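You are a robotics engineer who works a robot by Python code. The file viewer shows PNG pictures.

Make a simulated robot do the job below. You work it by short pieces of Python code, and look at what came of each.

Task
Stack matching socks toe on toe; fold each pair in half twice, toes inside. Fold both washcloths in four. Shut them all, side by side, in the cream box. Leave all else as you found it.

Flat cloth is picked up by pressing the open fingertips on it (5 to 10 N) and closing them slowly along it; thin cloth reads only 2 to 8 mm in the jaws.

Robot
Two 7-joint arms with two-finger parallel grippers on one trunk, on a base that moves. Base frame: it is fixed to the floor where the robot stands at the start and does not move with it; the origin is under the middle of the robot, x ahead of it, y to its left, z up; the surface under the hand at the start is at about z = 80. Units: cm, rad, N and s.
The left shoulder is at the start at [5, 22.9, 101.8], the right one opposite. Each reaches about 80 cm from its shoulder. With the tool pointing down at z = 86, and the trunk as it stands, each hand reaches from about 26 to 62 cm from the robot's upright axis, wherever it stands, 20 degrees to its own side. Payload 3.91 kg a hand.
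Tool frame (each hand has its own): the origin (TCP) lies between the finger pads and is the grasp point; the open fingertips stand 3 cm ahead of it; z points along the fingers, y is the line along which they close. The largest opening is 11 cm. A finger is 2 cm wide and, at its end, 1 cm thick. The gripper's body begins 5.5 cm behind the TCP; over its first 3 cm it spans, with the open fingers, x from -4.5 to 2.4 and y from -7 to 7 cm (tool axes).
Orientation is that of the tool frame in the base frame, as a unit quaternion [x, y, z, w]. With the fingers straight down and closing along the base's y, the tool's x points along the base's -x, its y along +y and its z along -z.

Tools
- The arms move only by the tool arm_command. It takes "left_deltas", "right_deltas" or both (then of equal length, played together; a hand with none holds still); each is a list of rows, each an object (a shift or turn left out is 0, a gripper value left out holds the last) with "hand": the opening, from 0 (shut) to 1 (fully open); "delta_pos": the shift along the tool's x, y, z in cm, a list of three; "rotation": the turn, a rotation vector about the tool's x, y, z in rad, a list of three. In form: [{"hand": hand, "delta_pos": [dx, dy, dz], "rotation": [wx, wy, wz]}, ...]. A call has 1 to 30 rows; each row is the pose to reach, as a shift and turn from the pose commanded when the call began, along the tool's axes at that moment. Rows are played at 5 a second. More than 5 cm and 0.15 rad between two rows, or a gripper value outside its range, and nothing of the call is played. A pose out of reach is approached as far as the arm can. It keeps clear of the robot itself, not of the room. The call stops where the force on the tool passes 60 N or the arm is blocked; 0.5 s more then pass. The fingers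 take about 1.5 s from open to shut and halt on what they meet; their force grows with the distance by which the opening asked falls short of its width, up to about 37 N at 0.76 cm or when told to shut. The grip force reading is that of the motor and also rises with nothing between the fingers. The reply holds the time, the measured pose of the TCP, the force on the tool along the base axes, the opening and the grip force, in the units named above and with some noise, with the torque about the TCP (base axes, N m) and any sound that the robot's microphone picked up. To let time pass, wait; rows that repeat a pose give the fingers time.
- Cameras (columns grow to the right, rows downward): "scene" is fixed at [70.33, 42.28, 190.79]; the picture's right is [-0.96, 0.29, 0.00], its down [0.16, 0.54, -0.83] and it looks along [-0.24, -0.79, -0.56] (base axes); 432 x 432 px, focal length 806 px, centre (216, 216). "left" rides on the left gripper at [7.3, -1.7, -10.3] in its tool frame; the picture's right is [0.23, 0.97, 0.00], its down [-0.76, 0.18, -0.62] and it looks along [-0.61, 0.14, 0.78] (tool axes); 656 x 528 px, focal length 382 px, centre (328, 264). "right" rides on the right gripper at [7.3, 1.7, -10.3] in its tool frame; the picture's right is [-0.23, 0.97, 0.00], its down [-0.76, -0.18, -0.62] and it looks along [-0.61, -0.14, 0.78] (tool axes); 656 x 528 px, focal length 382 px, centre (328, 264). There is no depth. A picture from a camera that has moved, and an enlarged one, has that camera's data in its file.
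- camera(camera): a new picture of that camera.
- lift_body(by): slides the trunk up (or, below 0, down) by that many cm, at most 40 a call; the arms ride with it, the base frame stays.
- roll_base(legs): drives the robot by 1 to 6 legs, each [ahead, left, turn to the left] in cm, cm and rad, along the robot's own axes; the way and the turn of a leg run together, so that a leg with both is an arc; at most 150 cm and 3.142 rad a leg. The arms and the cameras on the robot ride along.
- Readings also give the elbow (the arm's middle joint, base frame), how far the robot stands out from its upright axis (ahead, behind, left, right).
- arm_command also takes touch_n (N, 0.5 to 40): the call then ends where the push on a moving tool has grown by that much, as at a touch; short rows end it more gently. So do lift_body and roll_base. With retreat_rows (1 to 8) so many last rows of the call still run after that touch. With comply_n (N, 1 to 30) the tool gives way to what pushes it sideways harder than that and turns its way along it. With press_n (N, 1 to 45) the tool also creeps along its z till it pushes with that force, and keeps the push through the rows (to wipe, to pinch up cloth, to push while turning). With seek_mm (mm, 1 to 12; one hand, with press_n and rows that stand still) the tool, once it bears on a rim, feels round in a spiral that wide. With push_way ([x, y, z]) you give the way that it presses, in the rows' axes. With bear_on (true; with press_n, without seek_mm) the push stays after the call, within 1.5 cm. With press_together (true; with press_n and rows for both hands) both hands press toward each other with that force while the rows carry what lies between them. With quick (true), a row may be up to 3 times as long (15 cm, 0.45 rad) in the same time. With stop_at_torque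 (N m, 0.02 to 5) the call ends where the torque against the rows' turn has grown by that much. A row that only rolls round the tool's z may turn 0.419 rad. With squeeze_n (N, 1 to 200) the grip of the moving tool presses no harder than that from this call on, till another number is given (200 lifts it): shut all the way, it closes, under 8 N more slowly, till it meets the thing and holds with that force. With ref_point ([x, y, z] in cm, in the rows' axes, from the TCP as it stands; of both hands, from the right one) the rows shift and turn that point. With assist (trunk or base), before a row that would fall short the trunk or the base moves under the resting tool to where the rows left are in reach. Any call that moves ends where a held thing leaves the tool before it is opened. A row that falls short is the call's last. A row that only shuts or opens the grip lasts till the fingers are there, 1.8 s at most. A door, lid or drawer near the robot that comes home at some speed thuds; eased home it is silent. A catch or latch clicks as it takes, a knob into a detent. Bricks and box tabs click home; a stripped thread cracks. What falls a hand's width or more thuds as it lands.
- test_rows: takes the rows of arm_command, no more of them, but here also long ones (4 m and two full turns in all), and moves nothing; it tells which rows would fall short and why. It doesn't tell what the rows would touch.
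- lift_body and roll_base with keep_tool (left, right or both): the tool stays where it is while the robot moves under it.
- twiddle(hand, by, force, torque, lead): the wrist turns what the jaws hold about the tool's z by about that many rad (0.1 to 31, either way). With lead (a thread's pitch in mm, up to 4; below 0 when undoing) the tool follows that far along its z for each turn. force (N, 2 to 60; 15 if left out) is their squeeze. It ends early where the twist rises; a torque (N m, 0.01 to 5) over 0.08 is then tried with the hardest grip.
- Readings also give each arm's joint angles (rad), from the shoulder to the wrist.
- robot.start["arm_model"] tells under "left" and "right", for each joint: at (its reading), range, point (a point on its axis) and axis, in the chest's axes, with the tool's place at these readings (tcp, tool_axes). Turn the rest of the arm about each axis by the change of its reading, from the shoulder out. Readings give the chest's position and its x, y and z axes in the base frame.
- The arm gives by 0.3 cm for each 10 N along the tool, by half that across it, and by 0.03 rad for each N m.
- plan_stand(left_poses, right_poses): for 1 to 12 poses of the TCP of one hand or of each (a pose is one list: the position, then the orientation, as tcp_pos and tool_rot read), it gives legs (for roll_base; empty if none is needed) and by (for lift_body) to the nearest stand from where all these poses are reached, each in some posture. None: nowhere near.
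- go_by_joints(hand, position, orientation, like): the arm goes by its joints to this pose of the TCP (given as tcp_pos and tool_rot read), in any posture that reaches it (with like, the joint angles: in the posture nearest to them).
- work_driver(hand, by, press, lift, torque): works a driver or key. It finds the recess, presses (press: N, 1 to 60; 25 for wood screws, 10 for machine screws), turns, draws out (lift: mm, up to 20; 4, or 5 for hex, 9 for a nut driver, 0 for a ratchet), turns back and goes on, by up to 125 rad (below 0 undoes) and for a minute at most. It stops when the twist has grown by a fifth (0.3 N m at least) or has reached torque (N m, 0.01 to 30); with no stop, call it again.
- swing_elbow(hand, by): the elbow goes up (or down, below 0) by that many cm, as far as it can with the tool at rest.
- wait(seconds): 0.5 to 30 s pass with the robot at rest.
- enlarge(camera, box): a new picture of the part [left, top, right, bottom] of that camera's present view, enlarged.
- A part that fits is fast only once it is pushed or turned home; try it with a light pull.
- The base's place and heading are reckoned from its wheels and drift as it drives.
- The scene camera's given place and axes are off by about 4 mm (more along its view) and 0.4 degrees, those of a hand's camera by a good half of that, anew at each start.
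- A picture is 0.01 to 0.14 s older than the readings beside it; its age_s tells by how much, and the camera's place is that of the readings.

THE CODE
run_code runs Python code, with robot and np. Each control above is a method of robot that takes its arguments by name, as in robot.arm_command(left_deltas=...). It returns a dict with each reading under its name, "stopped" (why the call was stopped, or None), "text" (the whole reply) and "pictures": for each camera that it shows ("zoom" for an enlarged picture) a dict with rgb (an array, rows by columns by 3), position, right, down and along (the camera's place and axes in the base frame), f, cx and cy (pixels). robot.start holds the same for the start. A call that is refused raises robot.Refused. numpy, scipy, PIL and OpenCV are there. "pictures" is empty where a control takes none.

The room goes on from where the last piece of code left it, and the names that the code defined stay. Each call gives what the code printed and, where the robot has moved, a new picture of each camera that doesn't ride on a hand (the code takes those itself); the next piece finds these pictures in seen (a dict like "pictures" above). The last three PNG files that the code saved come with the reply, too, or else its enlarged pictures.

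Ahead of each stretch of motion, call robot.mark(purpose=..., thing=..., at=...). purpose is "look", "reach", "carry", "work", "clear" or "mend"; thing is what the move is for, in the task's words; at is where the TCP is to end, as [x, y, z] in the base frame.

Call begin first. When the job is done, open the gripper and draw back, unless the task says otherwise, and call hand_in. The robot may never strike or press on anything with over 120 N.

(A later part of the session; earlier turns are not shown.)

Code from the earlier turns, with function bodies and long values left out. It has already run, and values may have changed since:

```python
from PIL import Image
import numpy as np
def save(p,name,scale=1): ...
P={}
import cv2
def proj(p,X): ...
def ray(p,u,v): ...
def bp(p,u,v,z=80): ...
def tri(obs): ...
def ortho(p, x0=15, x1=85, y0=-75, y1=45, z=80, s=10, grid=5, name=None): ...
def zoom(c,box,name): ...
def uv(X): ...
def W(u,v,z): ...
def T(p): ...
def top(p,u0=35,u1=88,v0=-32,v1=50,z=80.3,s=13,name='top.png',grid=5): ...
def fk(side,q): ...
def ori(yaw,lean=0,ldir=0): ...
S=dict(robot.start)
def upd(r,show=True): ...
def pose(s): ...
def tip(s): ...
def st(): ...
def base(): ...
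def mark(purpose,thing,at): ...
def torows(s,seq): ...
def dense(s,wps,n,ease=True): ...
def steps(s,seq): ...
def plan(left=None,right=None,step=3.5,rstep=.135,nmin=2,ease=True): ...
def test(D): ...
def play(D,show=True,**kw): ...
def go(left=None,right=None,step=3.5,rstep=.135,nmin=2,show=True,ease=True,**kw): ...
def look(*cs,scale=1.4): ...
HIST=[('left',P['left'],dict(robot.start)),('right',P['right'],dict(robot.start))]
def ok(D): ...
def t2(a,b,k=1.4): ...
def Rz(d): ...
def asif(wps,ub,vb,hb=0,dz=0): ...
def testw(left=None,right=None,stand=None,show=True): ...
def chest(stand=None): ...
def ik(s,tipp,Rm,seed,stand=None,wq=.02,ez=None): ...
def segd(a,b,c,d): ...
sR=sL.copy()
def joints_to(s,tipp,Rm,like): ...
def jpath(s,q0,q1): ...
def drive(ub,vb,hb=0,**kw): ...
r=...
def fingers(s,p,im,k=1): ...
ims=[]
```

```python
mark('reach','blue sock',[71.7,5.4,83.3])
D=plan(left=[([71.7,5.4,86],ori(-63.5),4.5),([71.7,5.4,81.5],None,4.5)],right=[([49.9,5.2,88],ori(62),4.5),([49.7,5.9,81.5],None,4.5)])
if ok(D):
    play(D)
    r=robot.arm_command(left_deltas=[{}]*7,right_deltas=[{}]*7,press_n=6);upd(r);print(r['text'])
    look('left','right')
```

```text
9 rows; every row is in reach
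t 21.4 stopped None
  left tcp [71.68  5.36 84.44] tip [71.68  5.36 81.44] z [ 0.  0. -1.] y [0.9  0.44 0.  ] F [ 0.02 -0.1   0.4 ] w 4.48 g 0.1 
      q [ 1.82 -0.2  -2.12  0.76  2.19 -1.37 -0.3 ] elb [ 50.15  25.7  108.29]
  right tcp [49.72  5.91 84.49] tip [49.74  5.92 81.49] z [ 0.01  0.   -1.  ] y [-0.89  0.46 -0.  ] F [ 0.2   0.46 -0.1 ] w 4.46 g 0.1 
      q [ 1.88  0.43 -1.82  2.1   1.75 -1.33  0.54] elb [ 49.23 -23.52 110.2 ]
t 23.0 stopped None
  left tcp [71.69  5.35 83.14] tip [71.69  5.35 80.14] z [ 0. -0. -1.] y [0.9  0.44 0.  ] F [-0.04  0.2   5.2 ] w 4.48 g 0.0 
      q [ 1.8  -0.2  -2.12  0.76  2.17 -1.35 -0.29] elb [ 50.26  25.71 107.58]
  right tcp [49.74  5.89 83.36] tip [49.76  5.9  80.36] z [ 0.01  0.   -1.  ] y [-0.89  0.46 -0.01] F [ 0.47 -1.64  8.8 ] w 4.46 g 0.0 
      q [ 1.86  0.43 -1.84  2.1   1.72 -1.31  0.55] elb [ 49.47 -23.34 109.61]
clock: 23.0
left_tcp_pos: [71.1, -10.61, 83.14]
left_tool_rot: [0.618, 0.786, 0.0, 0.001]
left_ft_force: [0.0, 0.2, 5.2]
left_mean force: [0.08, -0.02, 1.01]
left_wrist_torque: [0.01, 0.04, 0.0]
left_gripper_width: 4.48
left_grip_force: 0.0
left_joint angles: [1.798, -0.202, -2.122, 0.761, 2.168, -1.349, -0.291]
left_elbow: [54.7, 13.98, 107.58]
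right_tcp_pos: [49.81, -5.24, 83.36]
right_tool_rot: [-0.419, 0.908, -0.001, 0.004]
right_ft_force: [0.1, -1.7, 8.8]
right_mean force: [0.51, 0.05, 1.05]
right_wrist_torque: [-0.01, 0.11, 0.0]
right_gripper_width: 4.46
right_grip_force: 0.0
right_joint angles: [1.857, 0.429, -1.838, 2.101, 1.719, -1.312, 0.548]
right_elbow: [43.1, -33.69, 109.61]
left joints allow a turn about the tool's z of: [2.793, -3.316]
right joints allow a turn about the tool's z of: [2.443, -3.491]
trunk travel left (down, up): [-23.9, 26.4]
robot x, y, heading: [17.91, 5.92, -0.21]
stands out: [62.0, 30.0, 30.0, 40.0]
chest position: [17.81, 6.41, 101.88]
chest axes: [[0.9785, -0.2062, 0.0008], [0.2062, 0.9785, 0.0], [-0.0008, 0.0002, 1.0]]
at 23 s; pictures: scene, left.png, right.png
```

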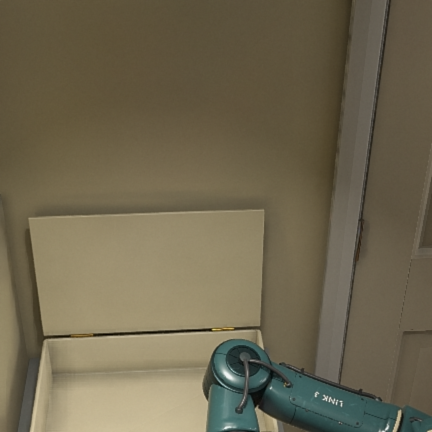

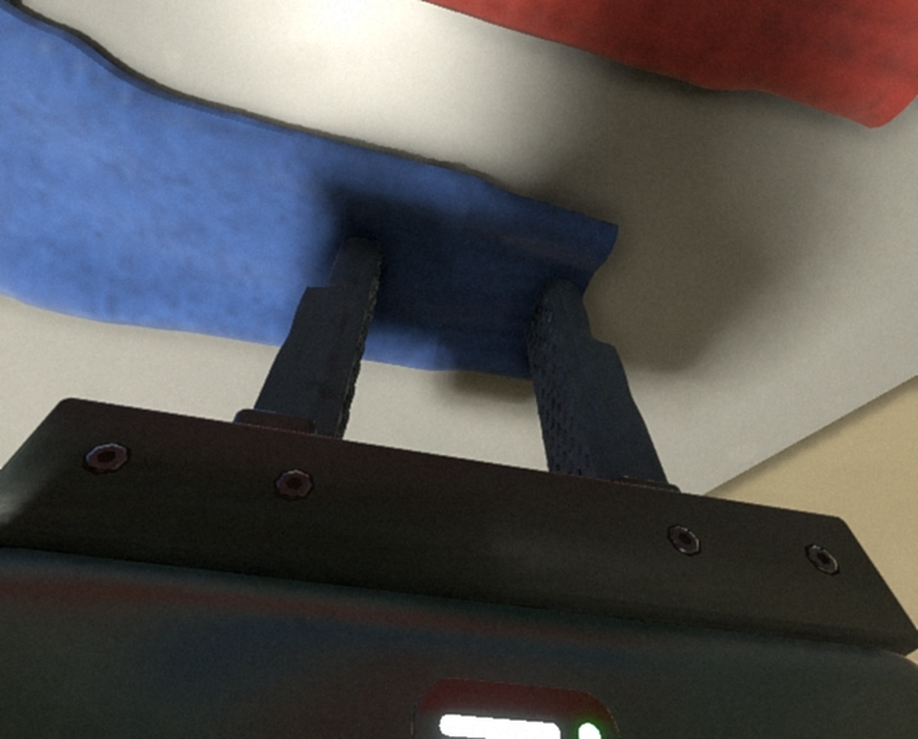

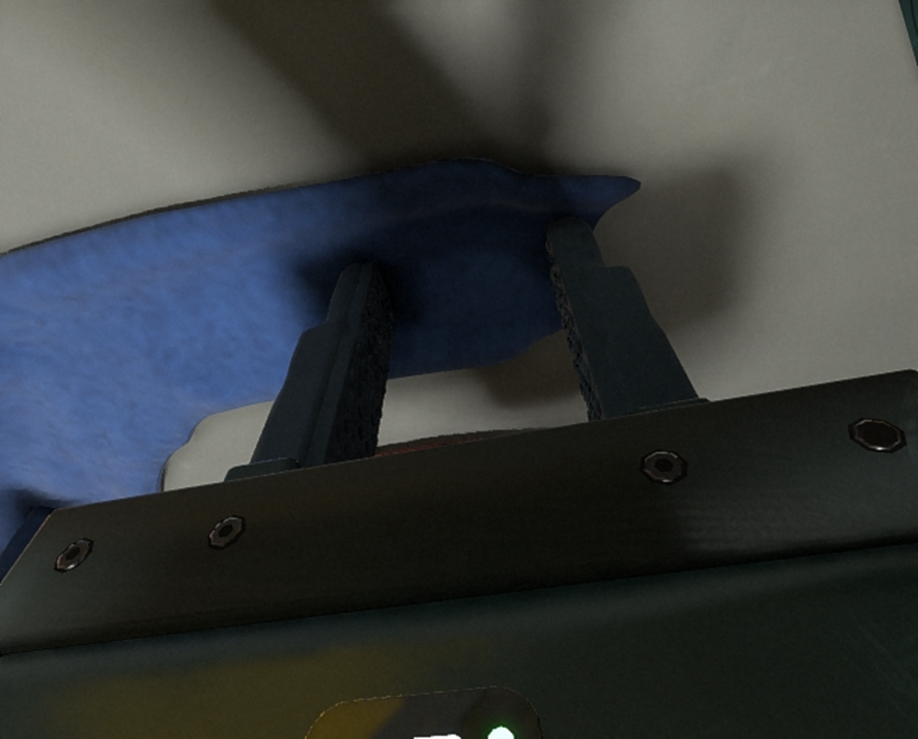

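```python
def pinch(hands,shift,n=10,press=6.5,pre=1):
    kw={}
    for s in hands:
        w0=S[s+'_gripper_width'];rows=[{}]*pre
        for i in range(1,n+1):
            w=w0*(1-i/n);rows=rows+[{'hand':w/11,'delta_pos':[0,float(shift[s]*min(w0-w,w0-.6)/2),0]}]
        rows=rows+[rows[-1]]*2
        kw[s+'_deltas']=rows
    r=robot.arm_command(press_n=press,**kw);upd(r);return r
mark('work','blue sock',[70,4.5,83.2])
r=pinch(['left','right'],dict(left=-1,right=-1))
look('left','right')
```

```text
t 30.6 stopped None
  left tcp [69.98  4.54 83.16] tip [70.01  4.54 80.16] z [ 0.01 -0.   -1.  ] y [0.89 0.45 0.01] F [ 1.6  -0.25  6.4 ] w 0.46 g 9.0 
      q [ 1.83 -0.18 -2.11  0.88  2.15 -1.31 -0.21] elb [ 50.17  26.42 108.49]
  right tcp [51.39  5.07 83.36] tip [51.41  5.07 80.36] z [ 0.01  0.   -1.  ] y [-0.89  0.46 -0.01] F [-0.37  0.74  6.6 ] w 0.36 g 11.6 
      q [ 1.85  0.46 -1.84  2.06  1.72 -1.33  0.48] elb [ 49.25 -24.12 109.18]
at 31 s; pictures: scene, left.png, right.png
```

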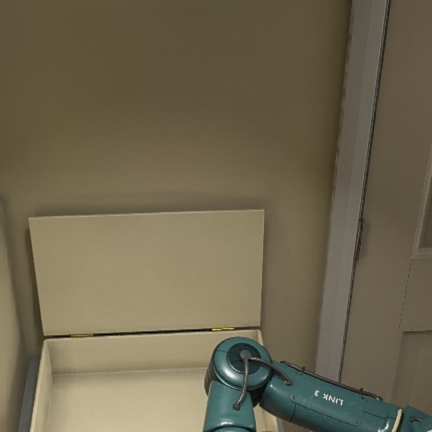

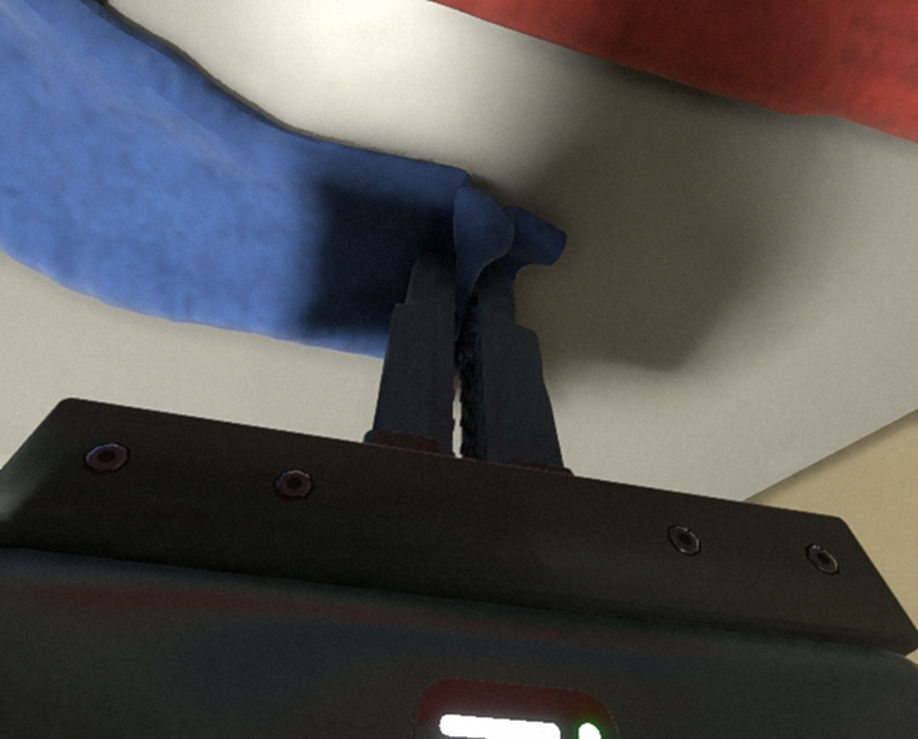

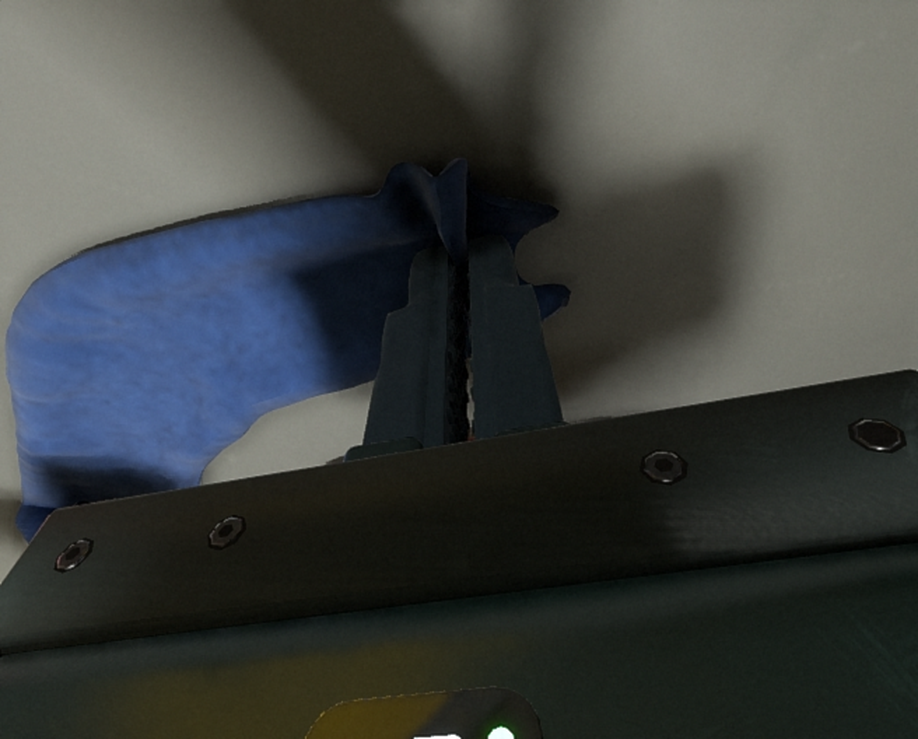

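```python
gl,gr=tip('left').copy(),tip('right').copy();print(gl,gr)
mark('carry','blue sock',gl+[0,17,11])
D=plan(left=[(gl+[0,1,5],),(gl+[0,6,8.5],),(gl+[0,17,8],)],right=[(gr+[0,1,5],),(gr+[0,6,8.5],),(gr+[0,17,8],)],step=2.2)
if ok(D):
    play(D)
    look('left','right')
```

```text
[70.01  4.54 80.16] [51.41  5.07 80.36]
14 rows; every row is in reach
t 33.9 stopped None
  left tcp [70.   21.52 90.81] tip [69.99 21.51 87.81] z [-0. -0. -1.] y [ 0.9   0.44 -0.  ] F [ 0.   0.  -0.1] w 0.46 g 8.7 
      q [ 2.05  0.3  -2.11  1.28  2.13 -1.37 -0.33] elb [ 47.78  41.16 114.8 ]
  right tcp [51.47 22.05 91.18] tip [51.48 22.06 88.18] z [ 0.  0. -1.] y [-0.89  0.46  0.  ] F [ 0.46 -0.2   0.1 ] w 0.36 g 12.0 
      q [ 1.93 -0.07 -1.66  1.54  1.93 -1.47  0.5 ] elb [ 50.17  -7.92 112.52]
at 34 s; pictures: scene, left.png, right.png
```

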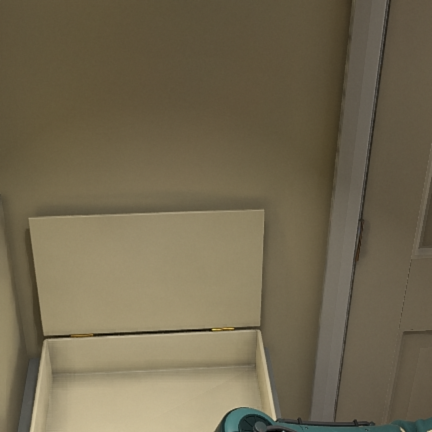

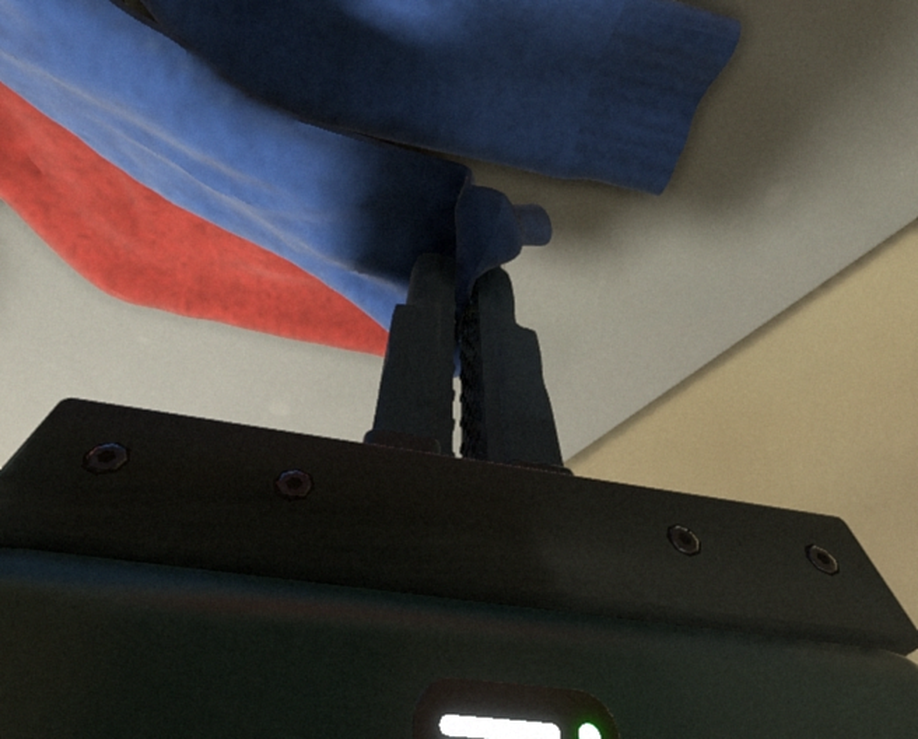

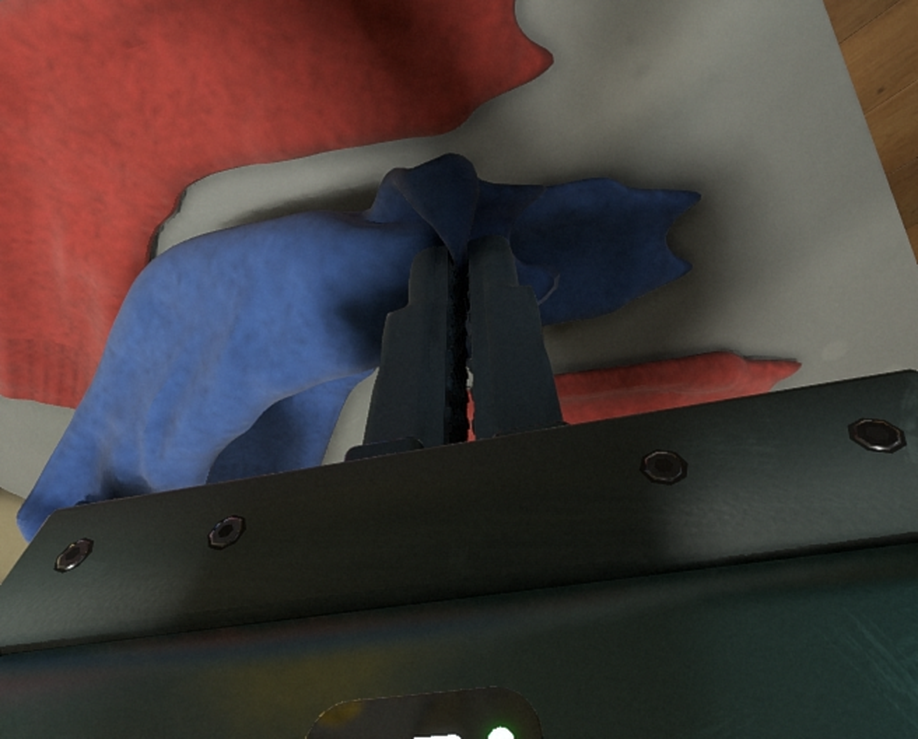

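```python
def px(c,u,v,z=80.3,k=1.4): return uv(bp(P[c],u/k,v/k,z))
print('cuff2',px('left',741,24),px('left',662,194),' toe2',px('right',700,196),px('right',692,267))
pl=[h for h in HIST if h[0]=='left'][-4][1];pr=[h for h in HIST if h[0]=='right'][-4][1]
print('cuff1',uv(bp(pl,533/1.4,109/1.4,80.3)),uv(bp(pl,503/1.4,229/1.4,80.3)),' toe1',uv(bp(pr,713/1.4,172/1.4,80.3)),uv(bp(pr,708/1.4,222/1.4,80.3)))
def seg(im,col):
    h=cv2.cvtColor(cv2.GaussianBlur(im,(3,3),0),cv2.COLOR_RGB2HSV).astype(int);H,Sa,Va=h[...,0],h[...,1],h[...,2]
    if col=='blue': m=(H>100)&(H<125)&(Sa>100)&(Va>45)
    if col=='red': m=((H<9)|(H>174))&(Sa>130)&(Va>40)
    if col=='yellow': m=(H>17)&(H<32)&(Sa>150)&(Va>50)
    if col=='pink': m=((H>160)|(H<2))&(Sa>60)&(Sa<170)&(Va>50)
    return m.astype(np.uint8)
im=top(HIST[0][1],40,82,-6,46,s=20,name=None)
for col in['blue','red']:
    n,lab,stt,cen=cv2.connectedComponentsWithStats(seg(im,col))
    for i in range(1,n):
        if stt[i,4]>5000: print(col,82-cen[i,1]/20,46-cen[i,0]/20,stt[i,4]/400)
# heel of the carried sock
a=robot.enlarge(camera='right',box=[0,80,400,400])['pictures']['zoom'];save(a,'z1.png')
```

```text
cuff2 [73.6  31.58 80.3 ] [76.23 26.43 80.3 ]  toe2 [44.5  28.73 80.3 ] [46.17 31.49 80.3 ]
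cuff1 [73.47  9.57 80.3 ] [76.23  4.51 80.3 ]  toe1 [44.59  6.67 80.3 ] [46.24  9.47 80.3 ]
blue 61.53348899972218 25.288514863273754 188.9725
blue 61.480110228246474 3.343554438991461 192.555
red 68.32756684491979 35.73895721925133 102.85
red 61.41906706198648 14.337299304002613 198.995
red 50.721455539276455 38.77550433900597 44.365
at 34 s; pictures: z1.png
```

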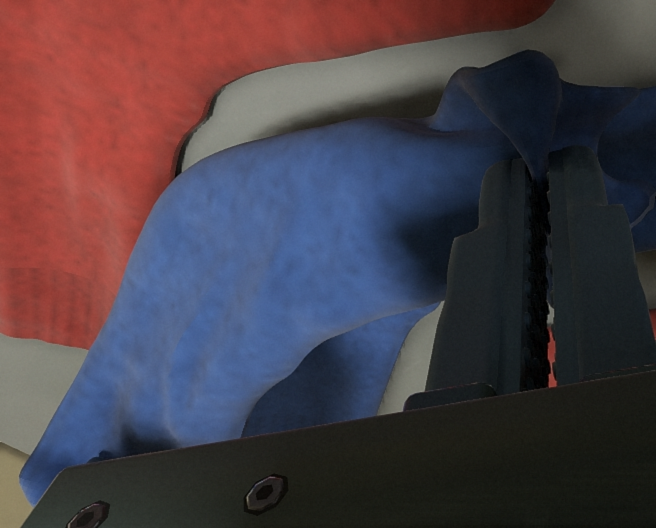

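```python
q=T(P['right']);d=ray(q,165/1.4,255/1.4);print('heel',q['position']+d*(61-q['position'][0])/d[0])
mark('carry','blue sock',gl+[0,22,3.6])
def pth(g): return [(g+[0,19.8,6.6],),(g+[0,21.8,3.8],),(g+[0,22.1,1.0],)]
D=plan(left=pth(gl),right=pth(gr),step=1.3)
if ok(D):
    play(D)
    look('left','right')
```

```text
heel [61.   16.07 83.03]
10 rows; every row is in reach
t 36.6 stopped None
  left tcp [70.1  26.69 84.18] tip [70.09 26.68 81.18] z [-0. -0. -1.] y [ 0.89  0.45 -0.  ] F [ 0.14 -0.17 -0.1 ] w 0.46 g 8.7 
      q [ 1.96  0.42 -2.18  1.36  2.04 -1.25 -0.37] elb [ 47.71  44.74 111.91]
  right tcp [51.51 27.06 84.4 ] tip [51.51 27.08 81.4 ] z [ 0.    0.01 -1.  ] y [-0.89  0.46  0.  ] F [0.29 0.07 0.4 ] w 0.36 g 11.8 
      q [ 1.81 -0.25 -1.76  1.37  1.85 -1.37  0.5 ] elb [ 49.99  -2.63 108.59]
at 37 s; pictures: scene, left.png, right.png
```

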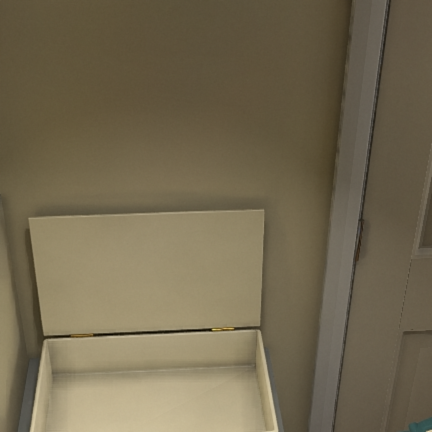

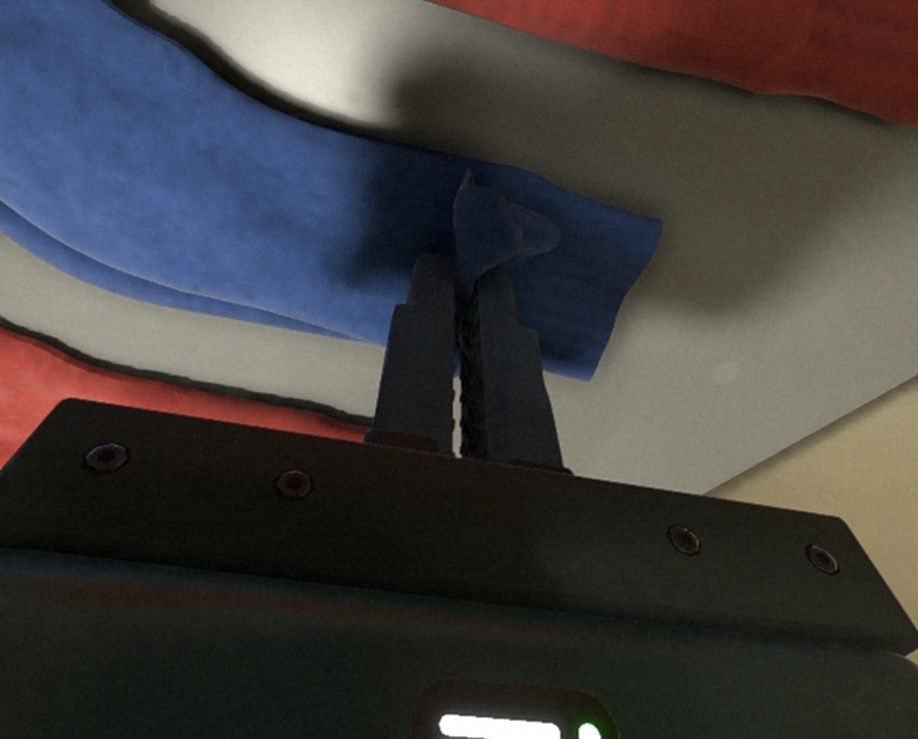

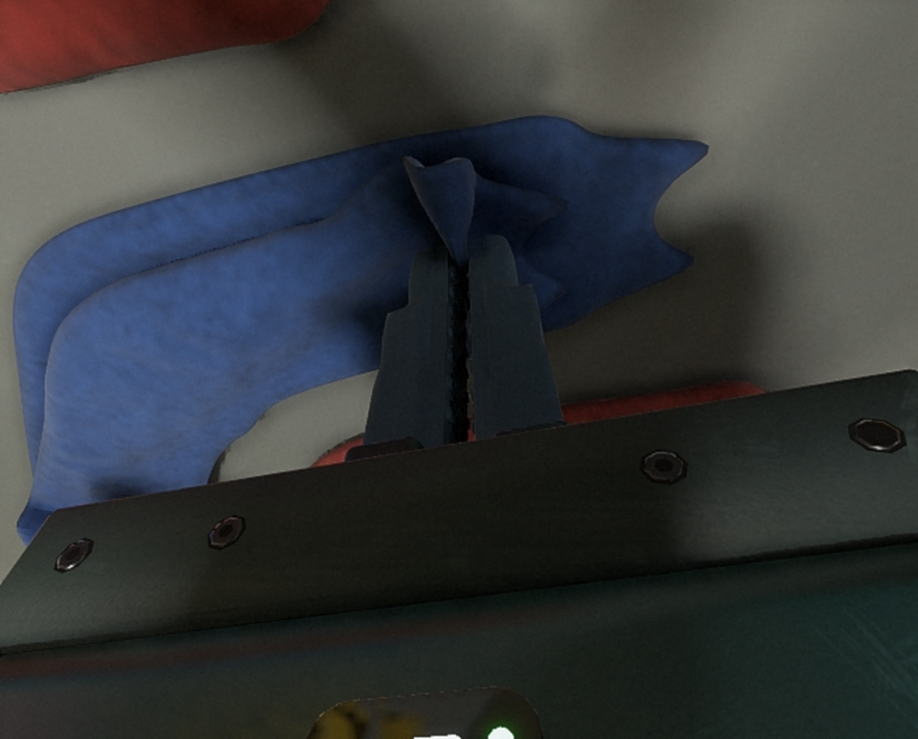

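```python
def br(p,g=1.0):
    q=dict(p);q['rgb']=(255*(p['rgb']/255.)**g).astype(np.uint8);return q
a=robot.enlarge(camera='right',box=[0,60,380,360])['pictures']['zoom'];save(br(a,.65),'z1.png',1.4)
top(br(P['right'],.7),42,80,12,38,z=80.6,s=22,name='tr.png',grid=2)
top(br(P['left'],.7),52,80,12,38,z=80.6,s=22,name='tl.png',grid=2)
```

```text
at 37 s; pictures: z1.png, tr.png, tl.png
```

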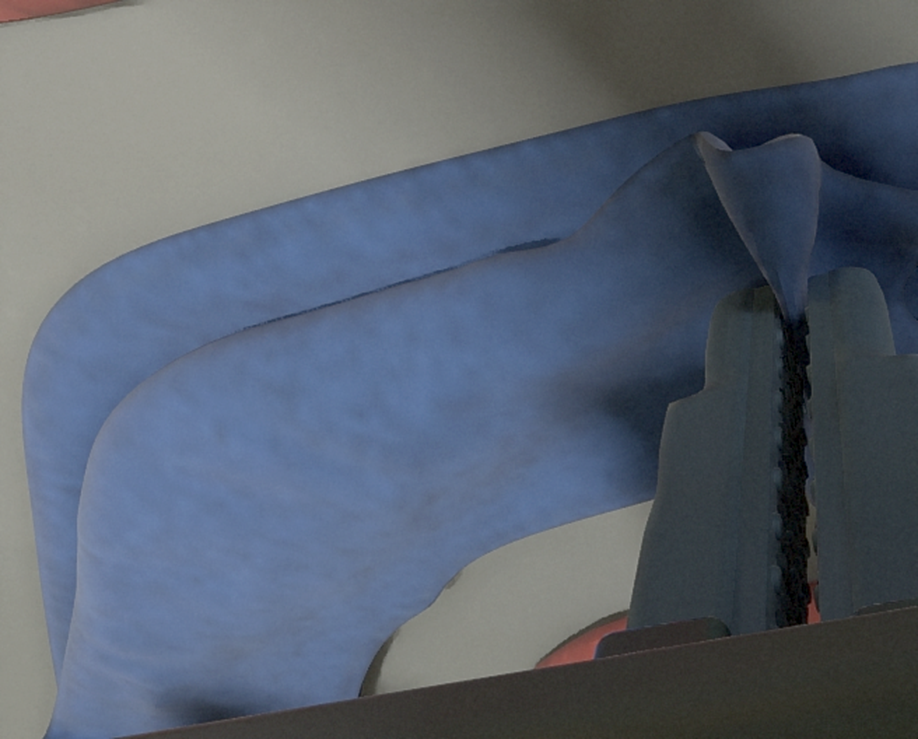

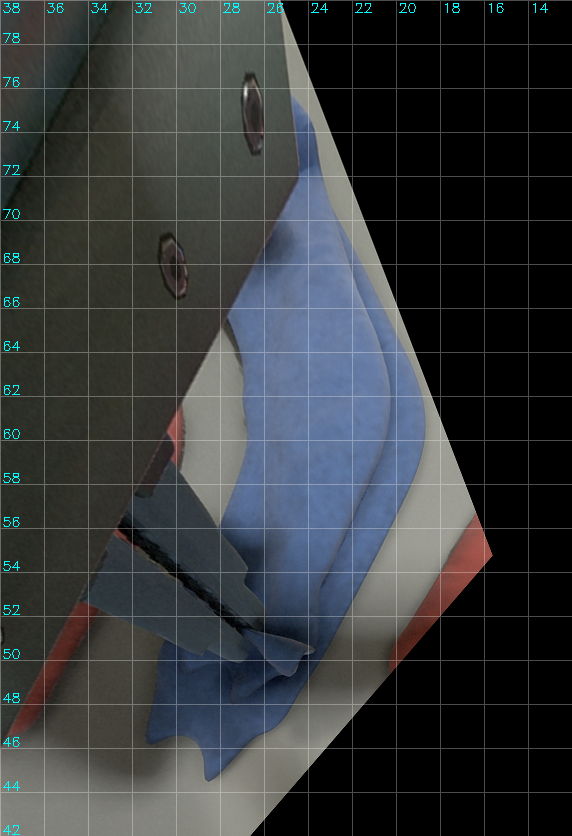

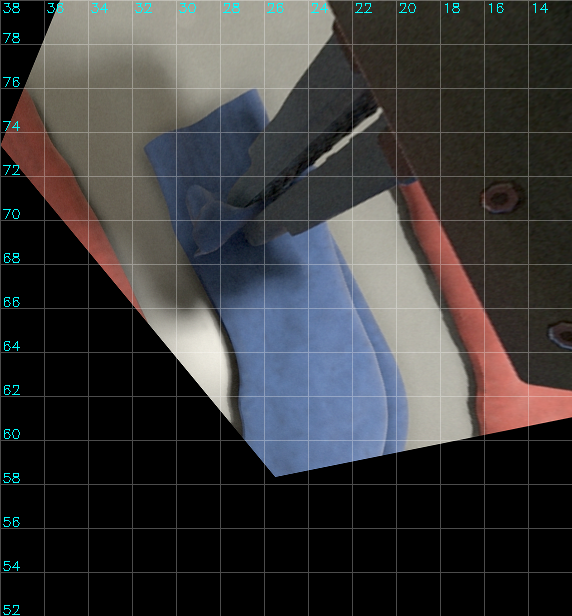

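```python
def unpinch(hands,shift,w1=4.5,n=5,press=3,down=0.,pre=2):
    kw={}
    for s in hands:
        w0=S[s+'_gripper_width'];rows=[{'delta_pos':[0,0,down]}]*pre
        for i in range(1,n+1):
            w=w0+(w1-w0)*i/n;rows=rows+[{'hand':w/11,'delta_pos':[0,float(shift[s]*(w-w0)/2),down]}]
        kw[s+'_deltas']=rows
    r=robot.arm_command(press_n=press,**kw);upd(r);return r
mark('work','blue sock',[71.7,27.4,83.6])
r=unpinch(['left','right'],dict(left=1,right=1),down=.3,pre=4)
look('left','right')
for c in['left','right']: save(br(P[c],.7),c+'.png',1.4)
```

```text
t 38.7 stopped None
  left tcp [71.82 27.51 83.28] tip [71.8  27.5  80.28] z [-0.01 -0.   -1.  ] y [ 0.89  0.45 -0.01] F [-1.31 -0.09  2.8 ] w 4.49 g 1.0 
      q [ 1.91  0.41 -2.16  1.26  2.03 -1.26 -0.43] elb [ 48.33  44.26 110.5 ]
  right tcp [49.67 28.06 83.62] tip [49.68 28.07 80.62] z [ 0.  0. -1.] y [-0.89  0.46 -0.  ] F [ 1.32 -0.42  1.5 ] w 4.46 g 0.6 
      q [ 1.8  -0.29 -1.76  1.39  1.84 -1.36  0.55] elb [ 49.68  -1.56 108.19]
at 39 s; pictures: scene, left.png, right.png
```

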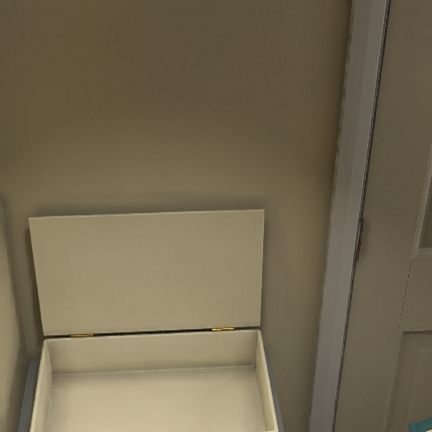

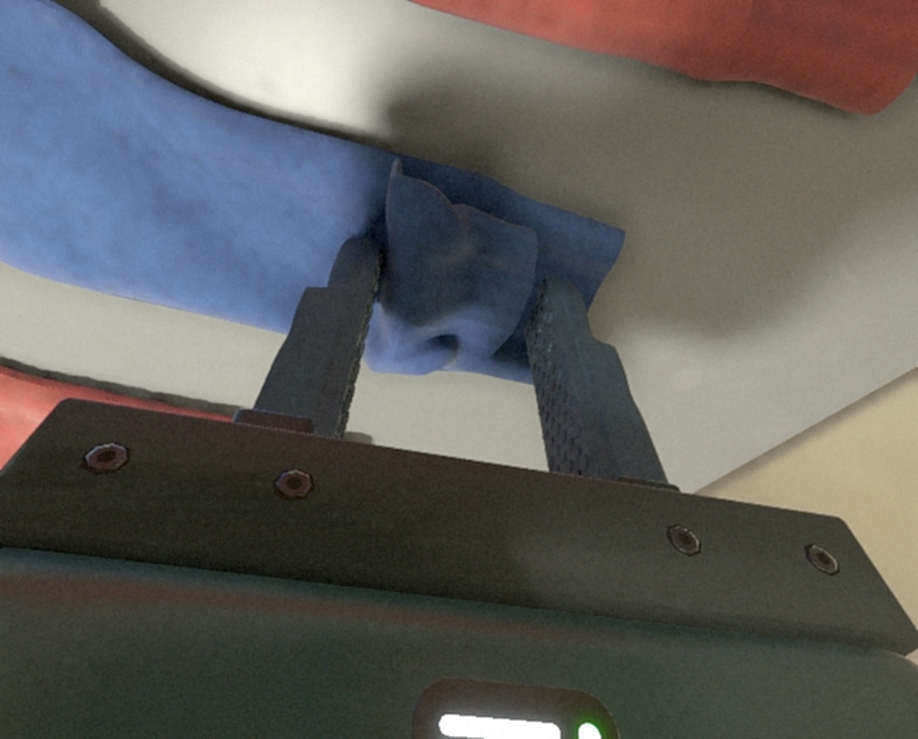

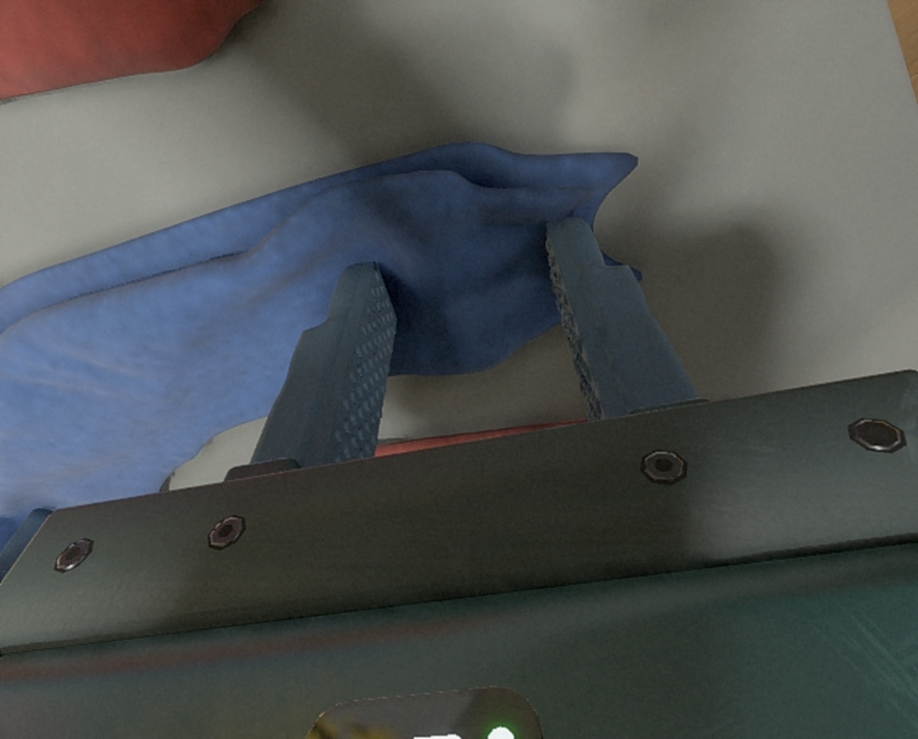

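```python
mark('clear','blue sock',[71.7,25,92])
go(left=[(tip('left')+[0,0,4],),([71.7,25,89],)],right=[(tip('right')+[0,0,4],),([50,25,90],)])
look('left','right')
for c in['left','right']: save(br(P[c],.7),c+'.png',1.4)
top(br(P['left'],.7),52,80,12,38,z=80.6,s=22,name='tl.png',grid=2)
```

```text
t 40.0 stopped None
  left tcp [71.73 25.04 91.96] tip [71.73 25.03 88.96] z [-0. -0. -1.] y [ 0.89  0.45 -0.  ] F [ 0.05  0.22 -0.2 ] w 4.48 g 0.1 
      q [ 2.03  0.35 -2.09  1.2   2.11 -1.43 -0.42] elb [ 47.56  42.64 114.21]
  right tcp [49.99 24.98 93.04] tip [50.   25.   90.04] z [ 0.01  0.01 -1.  ] y [-0.89  0.46 -0.  ] F [ 0.87 -0.21  0.  ] w 4.45 g 0.0 
      q [ 1.95 -0.16 -1.61  1.46  1.95 -1.51  0.53] elb [ 49.37  -5.23 112.99]
at 40 s; pictures: scene, left.png, right.png, tl.png
```

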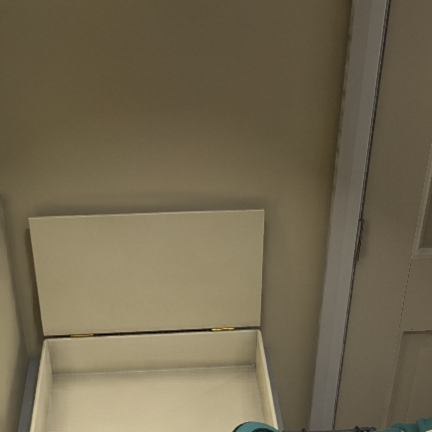

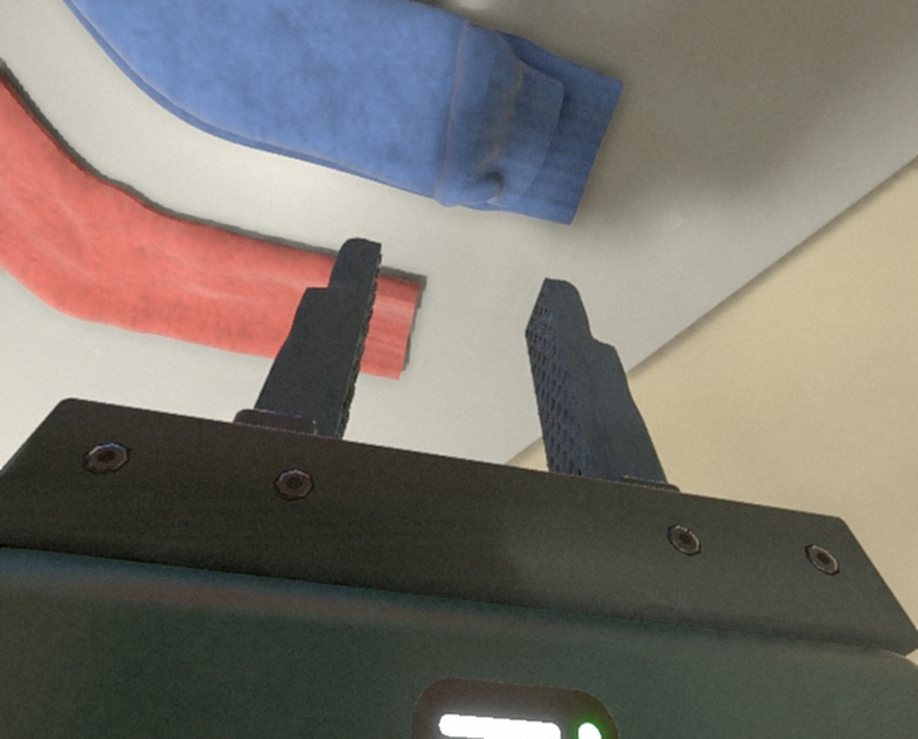

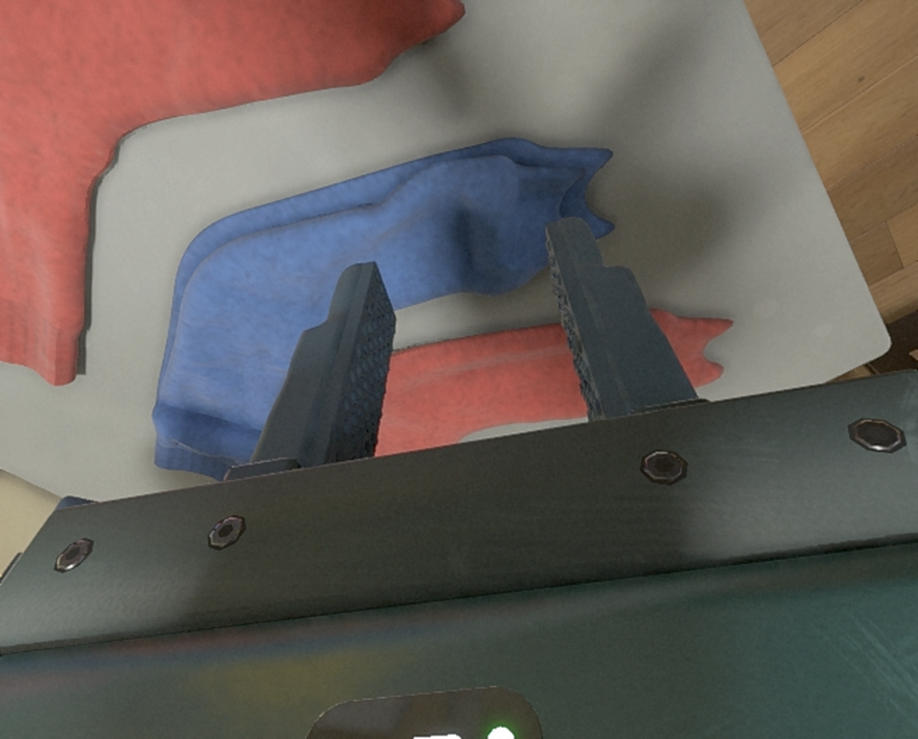

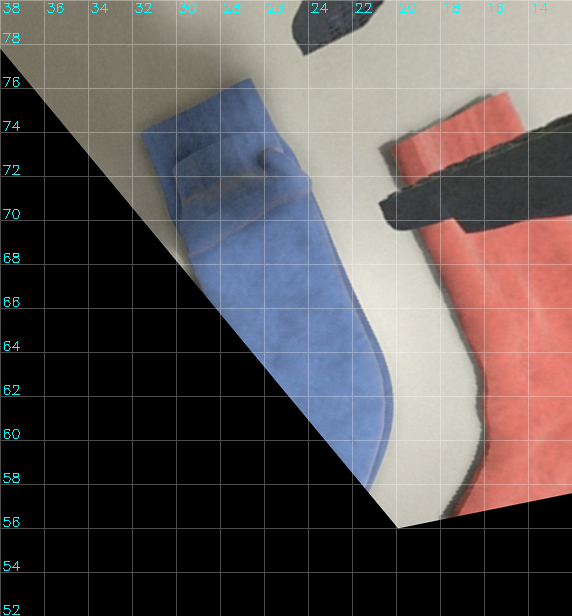

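```python
mark('reach','red sock',[71.1,16.1,83.3])
D=plan(left=[([71.2,17,86],ori(-63.5),4.5),([71.1,16.1,81.0],None,4.5)],right=[([49.9,18,86.5],ori(62),4.5),([49.9,16.8,81.1],None,4.5)])
if ok(D):
    play(D)
    r=robot.arm_command(left_deltas=[{}]*5,right_deltas=[{}]*5,press_n=6);upd(r)
    look('left','right')
```

```text
5 rows; every row is in reach
t 41.4 stopped None
  left tcp [71.03 16.09 83.93] tip [71.02 16.09 80.93] z [-0. -0. -1.] y [ 0.9   0.44 -0.  ] F [-0.22  0.05  0.2 ] w 4.48 g 0.0 
      q [ 1.89  0.15 -2.1   1.16  2.07 -1.28 -0.27] elb [ 50.27  36.49 110.49]
  right tcp [49.79 16.76 84.06] tip [49.78 16.75 81.06] z [-0. -0. -1.] y [-0.88  0.48  0.  ] F [ 0.46 -0.2   0.5 ] w 4.45 g 0.1 
      q [ 1.83  0.07 -1.77  1.8   1.79 -1.34  0.62] elb [ 51.45 -12.55 109.4 ]
t 42.7 stopped None
  left tcp [71.06 16.12 83.13] tip [71.06 16.12 80.13] z [ 0.  0. -1.] y [0.89 0.45 0.  ] F [0.28 0.58 5.9 ] w 4.48 g 0.6 
      q [ 1.87  0.15 -2.11  1.16  2.06 -1.27 -0.27] elb [ 50.47  36.54 110.  ]
  right tcp [49.8  16.75 83.36] tip [49.79 16.75 80.36] z [-0.  0. -1.] y [-0.88  0.48  0.  ] F [ 1.07 -1.09  7.2 ] w 4.45 g 0.1 
      q [ 1.82  0.07 -1.78  1.8   1.78 -1.33  0.62] elb [ 51.53 -12.52 109.02]
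at 43 s; pictures: scene, left.png, right.png
```

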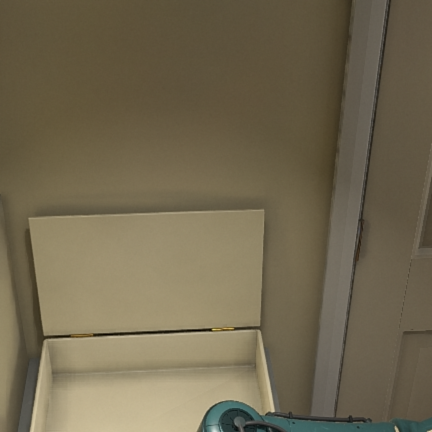

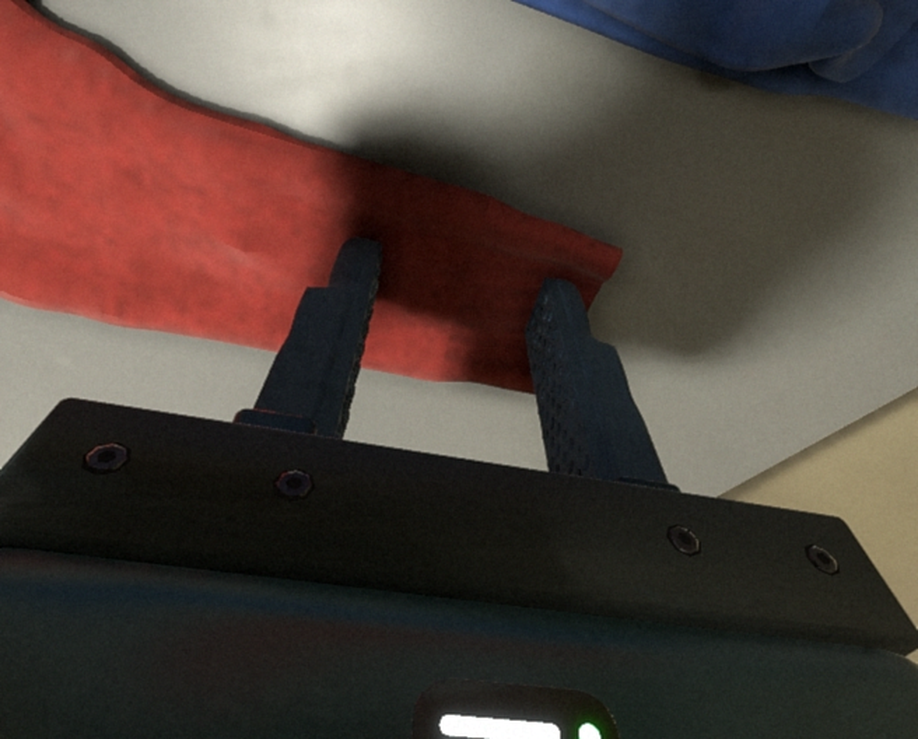

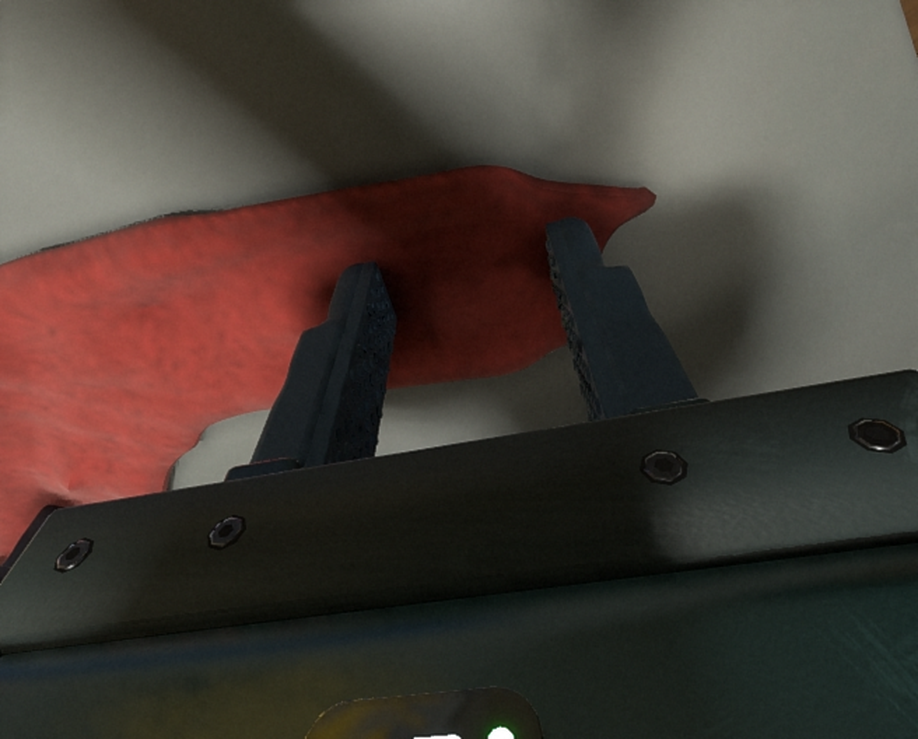

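```python
ref_cuff=px('left',622,250);ref_toe=px('right',656,196);print(ref_cuff,ref_toe)
mark('work','red sock',[69.4,15.2,83.2])
r=pinch(['left','right'],dict(left=-1,right=-1),n=8)
gl,gr=tip('left').copy(),tip('right').copy()
if min(S['left_gripper_width'],S['right_gripper_width'])>.2:
    mark('carry','red sock',gl+[0,14,12])
    go(left=[(gl+[0,.5,5],),(gl+[0,3,8.7],)],right=[(gr+[0,.5,5],),(gr+[0,3,8.4],)],step=2.2,show=False)
    b,h=base();drive(b[0],b[1]+11,h)
look('left','right')
```

```text
[73.6  19.76 80.3 ] [44.42 18.18 80.3 ]
t 49.9 stopped None
  left tcp [69.38 15.27 83.12] tip [69.4  15.28 80.12] z [ 0.01  0.   -1.  ] y [0.9  0.44 0.01] F [0.97 1.14 6.3 ] w 0.37 g 36.8 
      q [ 1.89  0.16 -2.1   1.24  2.04 -1.25 -0.2 ] elb [ 50.24  36.69 110.6 ]
  right tcp [51.33 15.95 83.38] tip [51.33 15.95 80.38] z [ 0.  0. -1.] y [-0.88  0.47  0.  ] F [-0.6  1.3  6.7] w 0.43 g 4.0 
      q [ 1.81  0.1  -1.78  1.78  1.77 -1.34  0.57] elb [ 51.67 -13.55 108.69]
t 53.5 stopped None
  left tcp [69.21 29.28 91.42] tip [69.21 29.29 88.42] z [-0.  0. -1.] y [0.9  0.44 0.  ] F [-0.08 -0.53  0.1 ] w 0.37 g 36.8 
      q [ 2.02  0.24 -2.04  1.26  2.1  -1.41 -0.26] elb [ 48.26  50.41 114.41]
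  right tcp [51.32 29.98 91.54] tip [51.32 29.98 88.54] z [ 0. -0. -1.] y [-0.88  0.47 -0.  ] F [0.17 0.14 0.1 ] w 0.43 g 4.3 
      q [ 1.92  0.03 -1.64  1.64  1.91 -1.49  0.53] elb [ 50.43   0.03 112.3 ]
base (array([15.88, 20.97]), np.float64(1.2966207301816635))
at 54 s; pictures: scene, left.png, right.png
```

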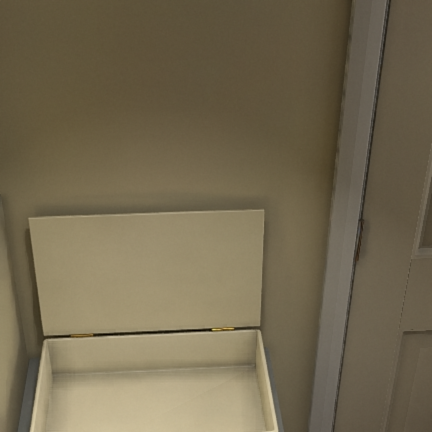

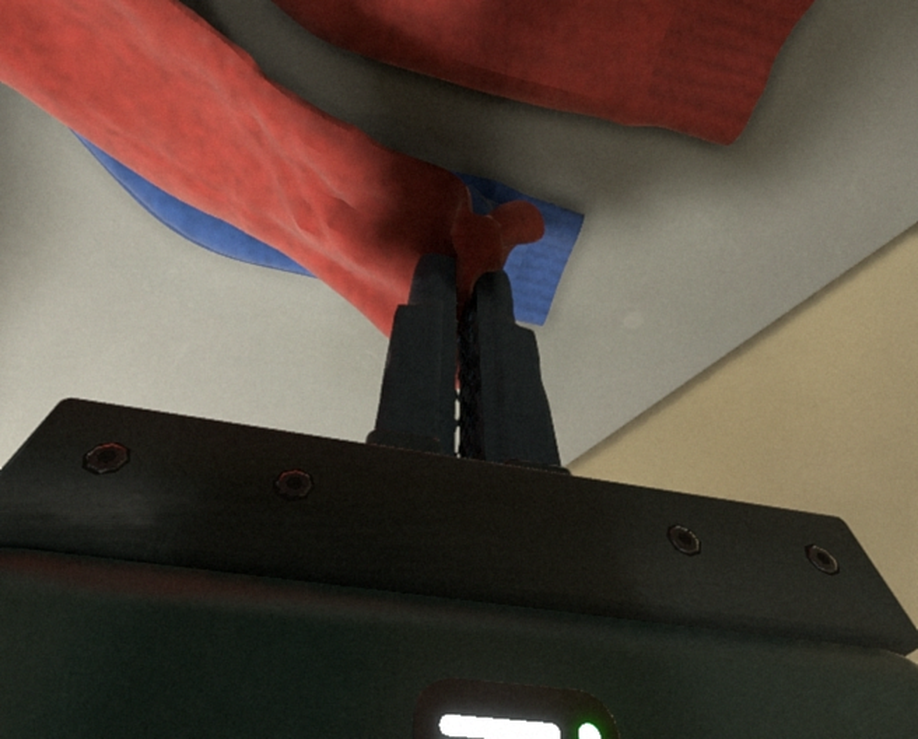

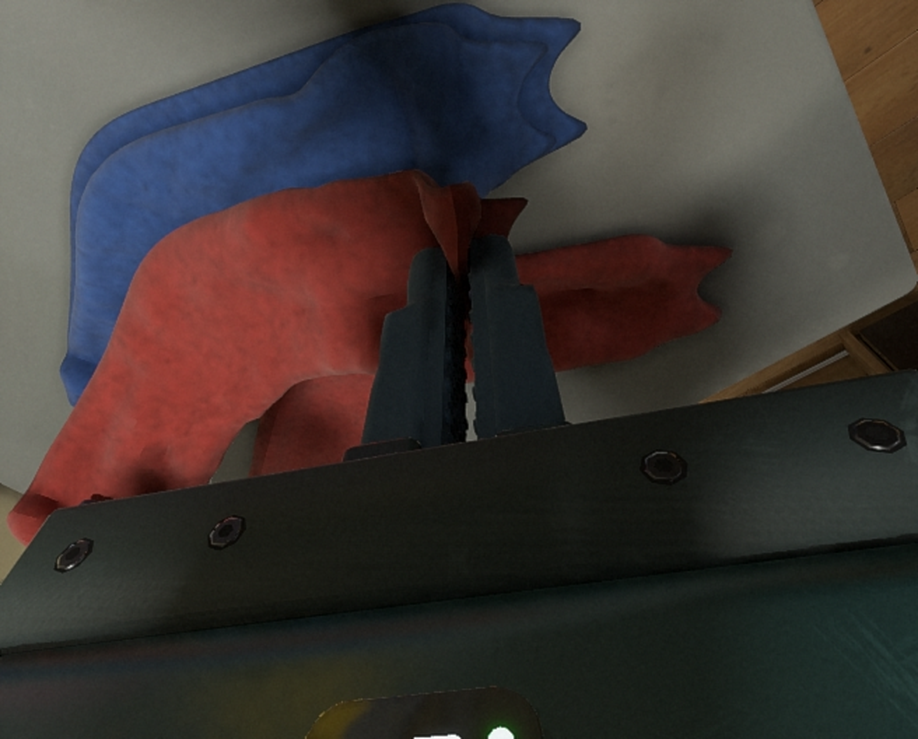

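```python
c2=px('left',736,145);t2a,t2b=px('right',732,250),px('right',720,315);print(c2,t2a,t2b)
pl=[h for h in HIST if h[0]=='left'][-3][1];pr=[h for h in HIST if h[0]=='right'][-3][1]
print('red1',uv(bp(pl,422/1.4,283/1.4,80.3)),uv(bp(pl,401/1.4,379/1.4,80.3)))
print('blue',px('left',584,216),px('left',543,325),px('right',580,22),px('right',587,128))
top(br(P['left'],.7),55,82,18,46,z=80.3,s=22,name='tl.png',grid=2)
top(br(P['right'],.7),42,80,16,48,z=80.3,s=22,name='tr.png',grid=2)
```

```text
[76.39 37.23 80.3 ] [44.38 40.01 80.3 ] [46.22 42.85 80.3 ]
red1 [73.39 20.24 80.3 ] [76.03 14.91 80.3 ]
blue [74.02 31.61 80.3 ] [76.56 26.68 80.3 ] [44.71 28.56 80.3 ] [46.38 31.58 80.3 ]
at 54 s; pictures: tl.png, tr.png
```

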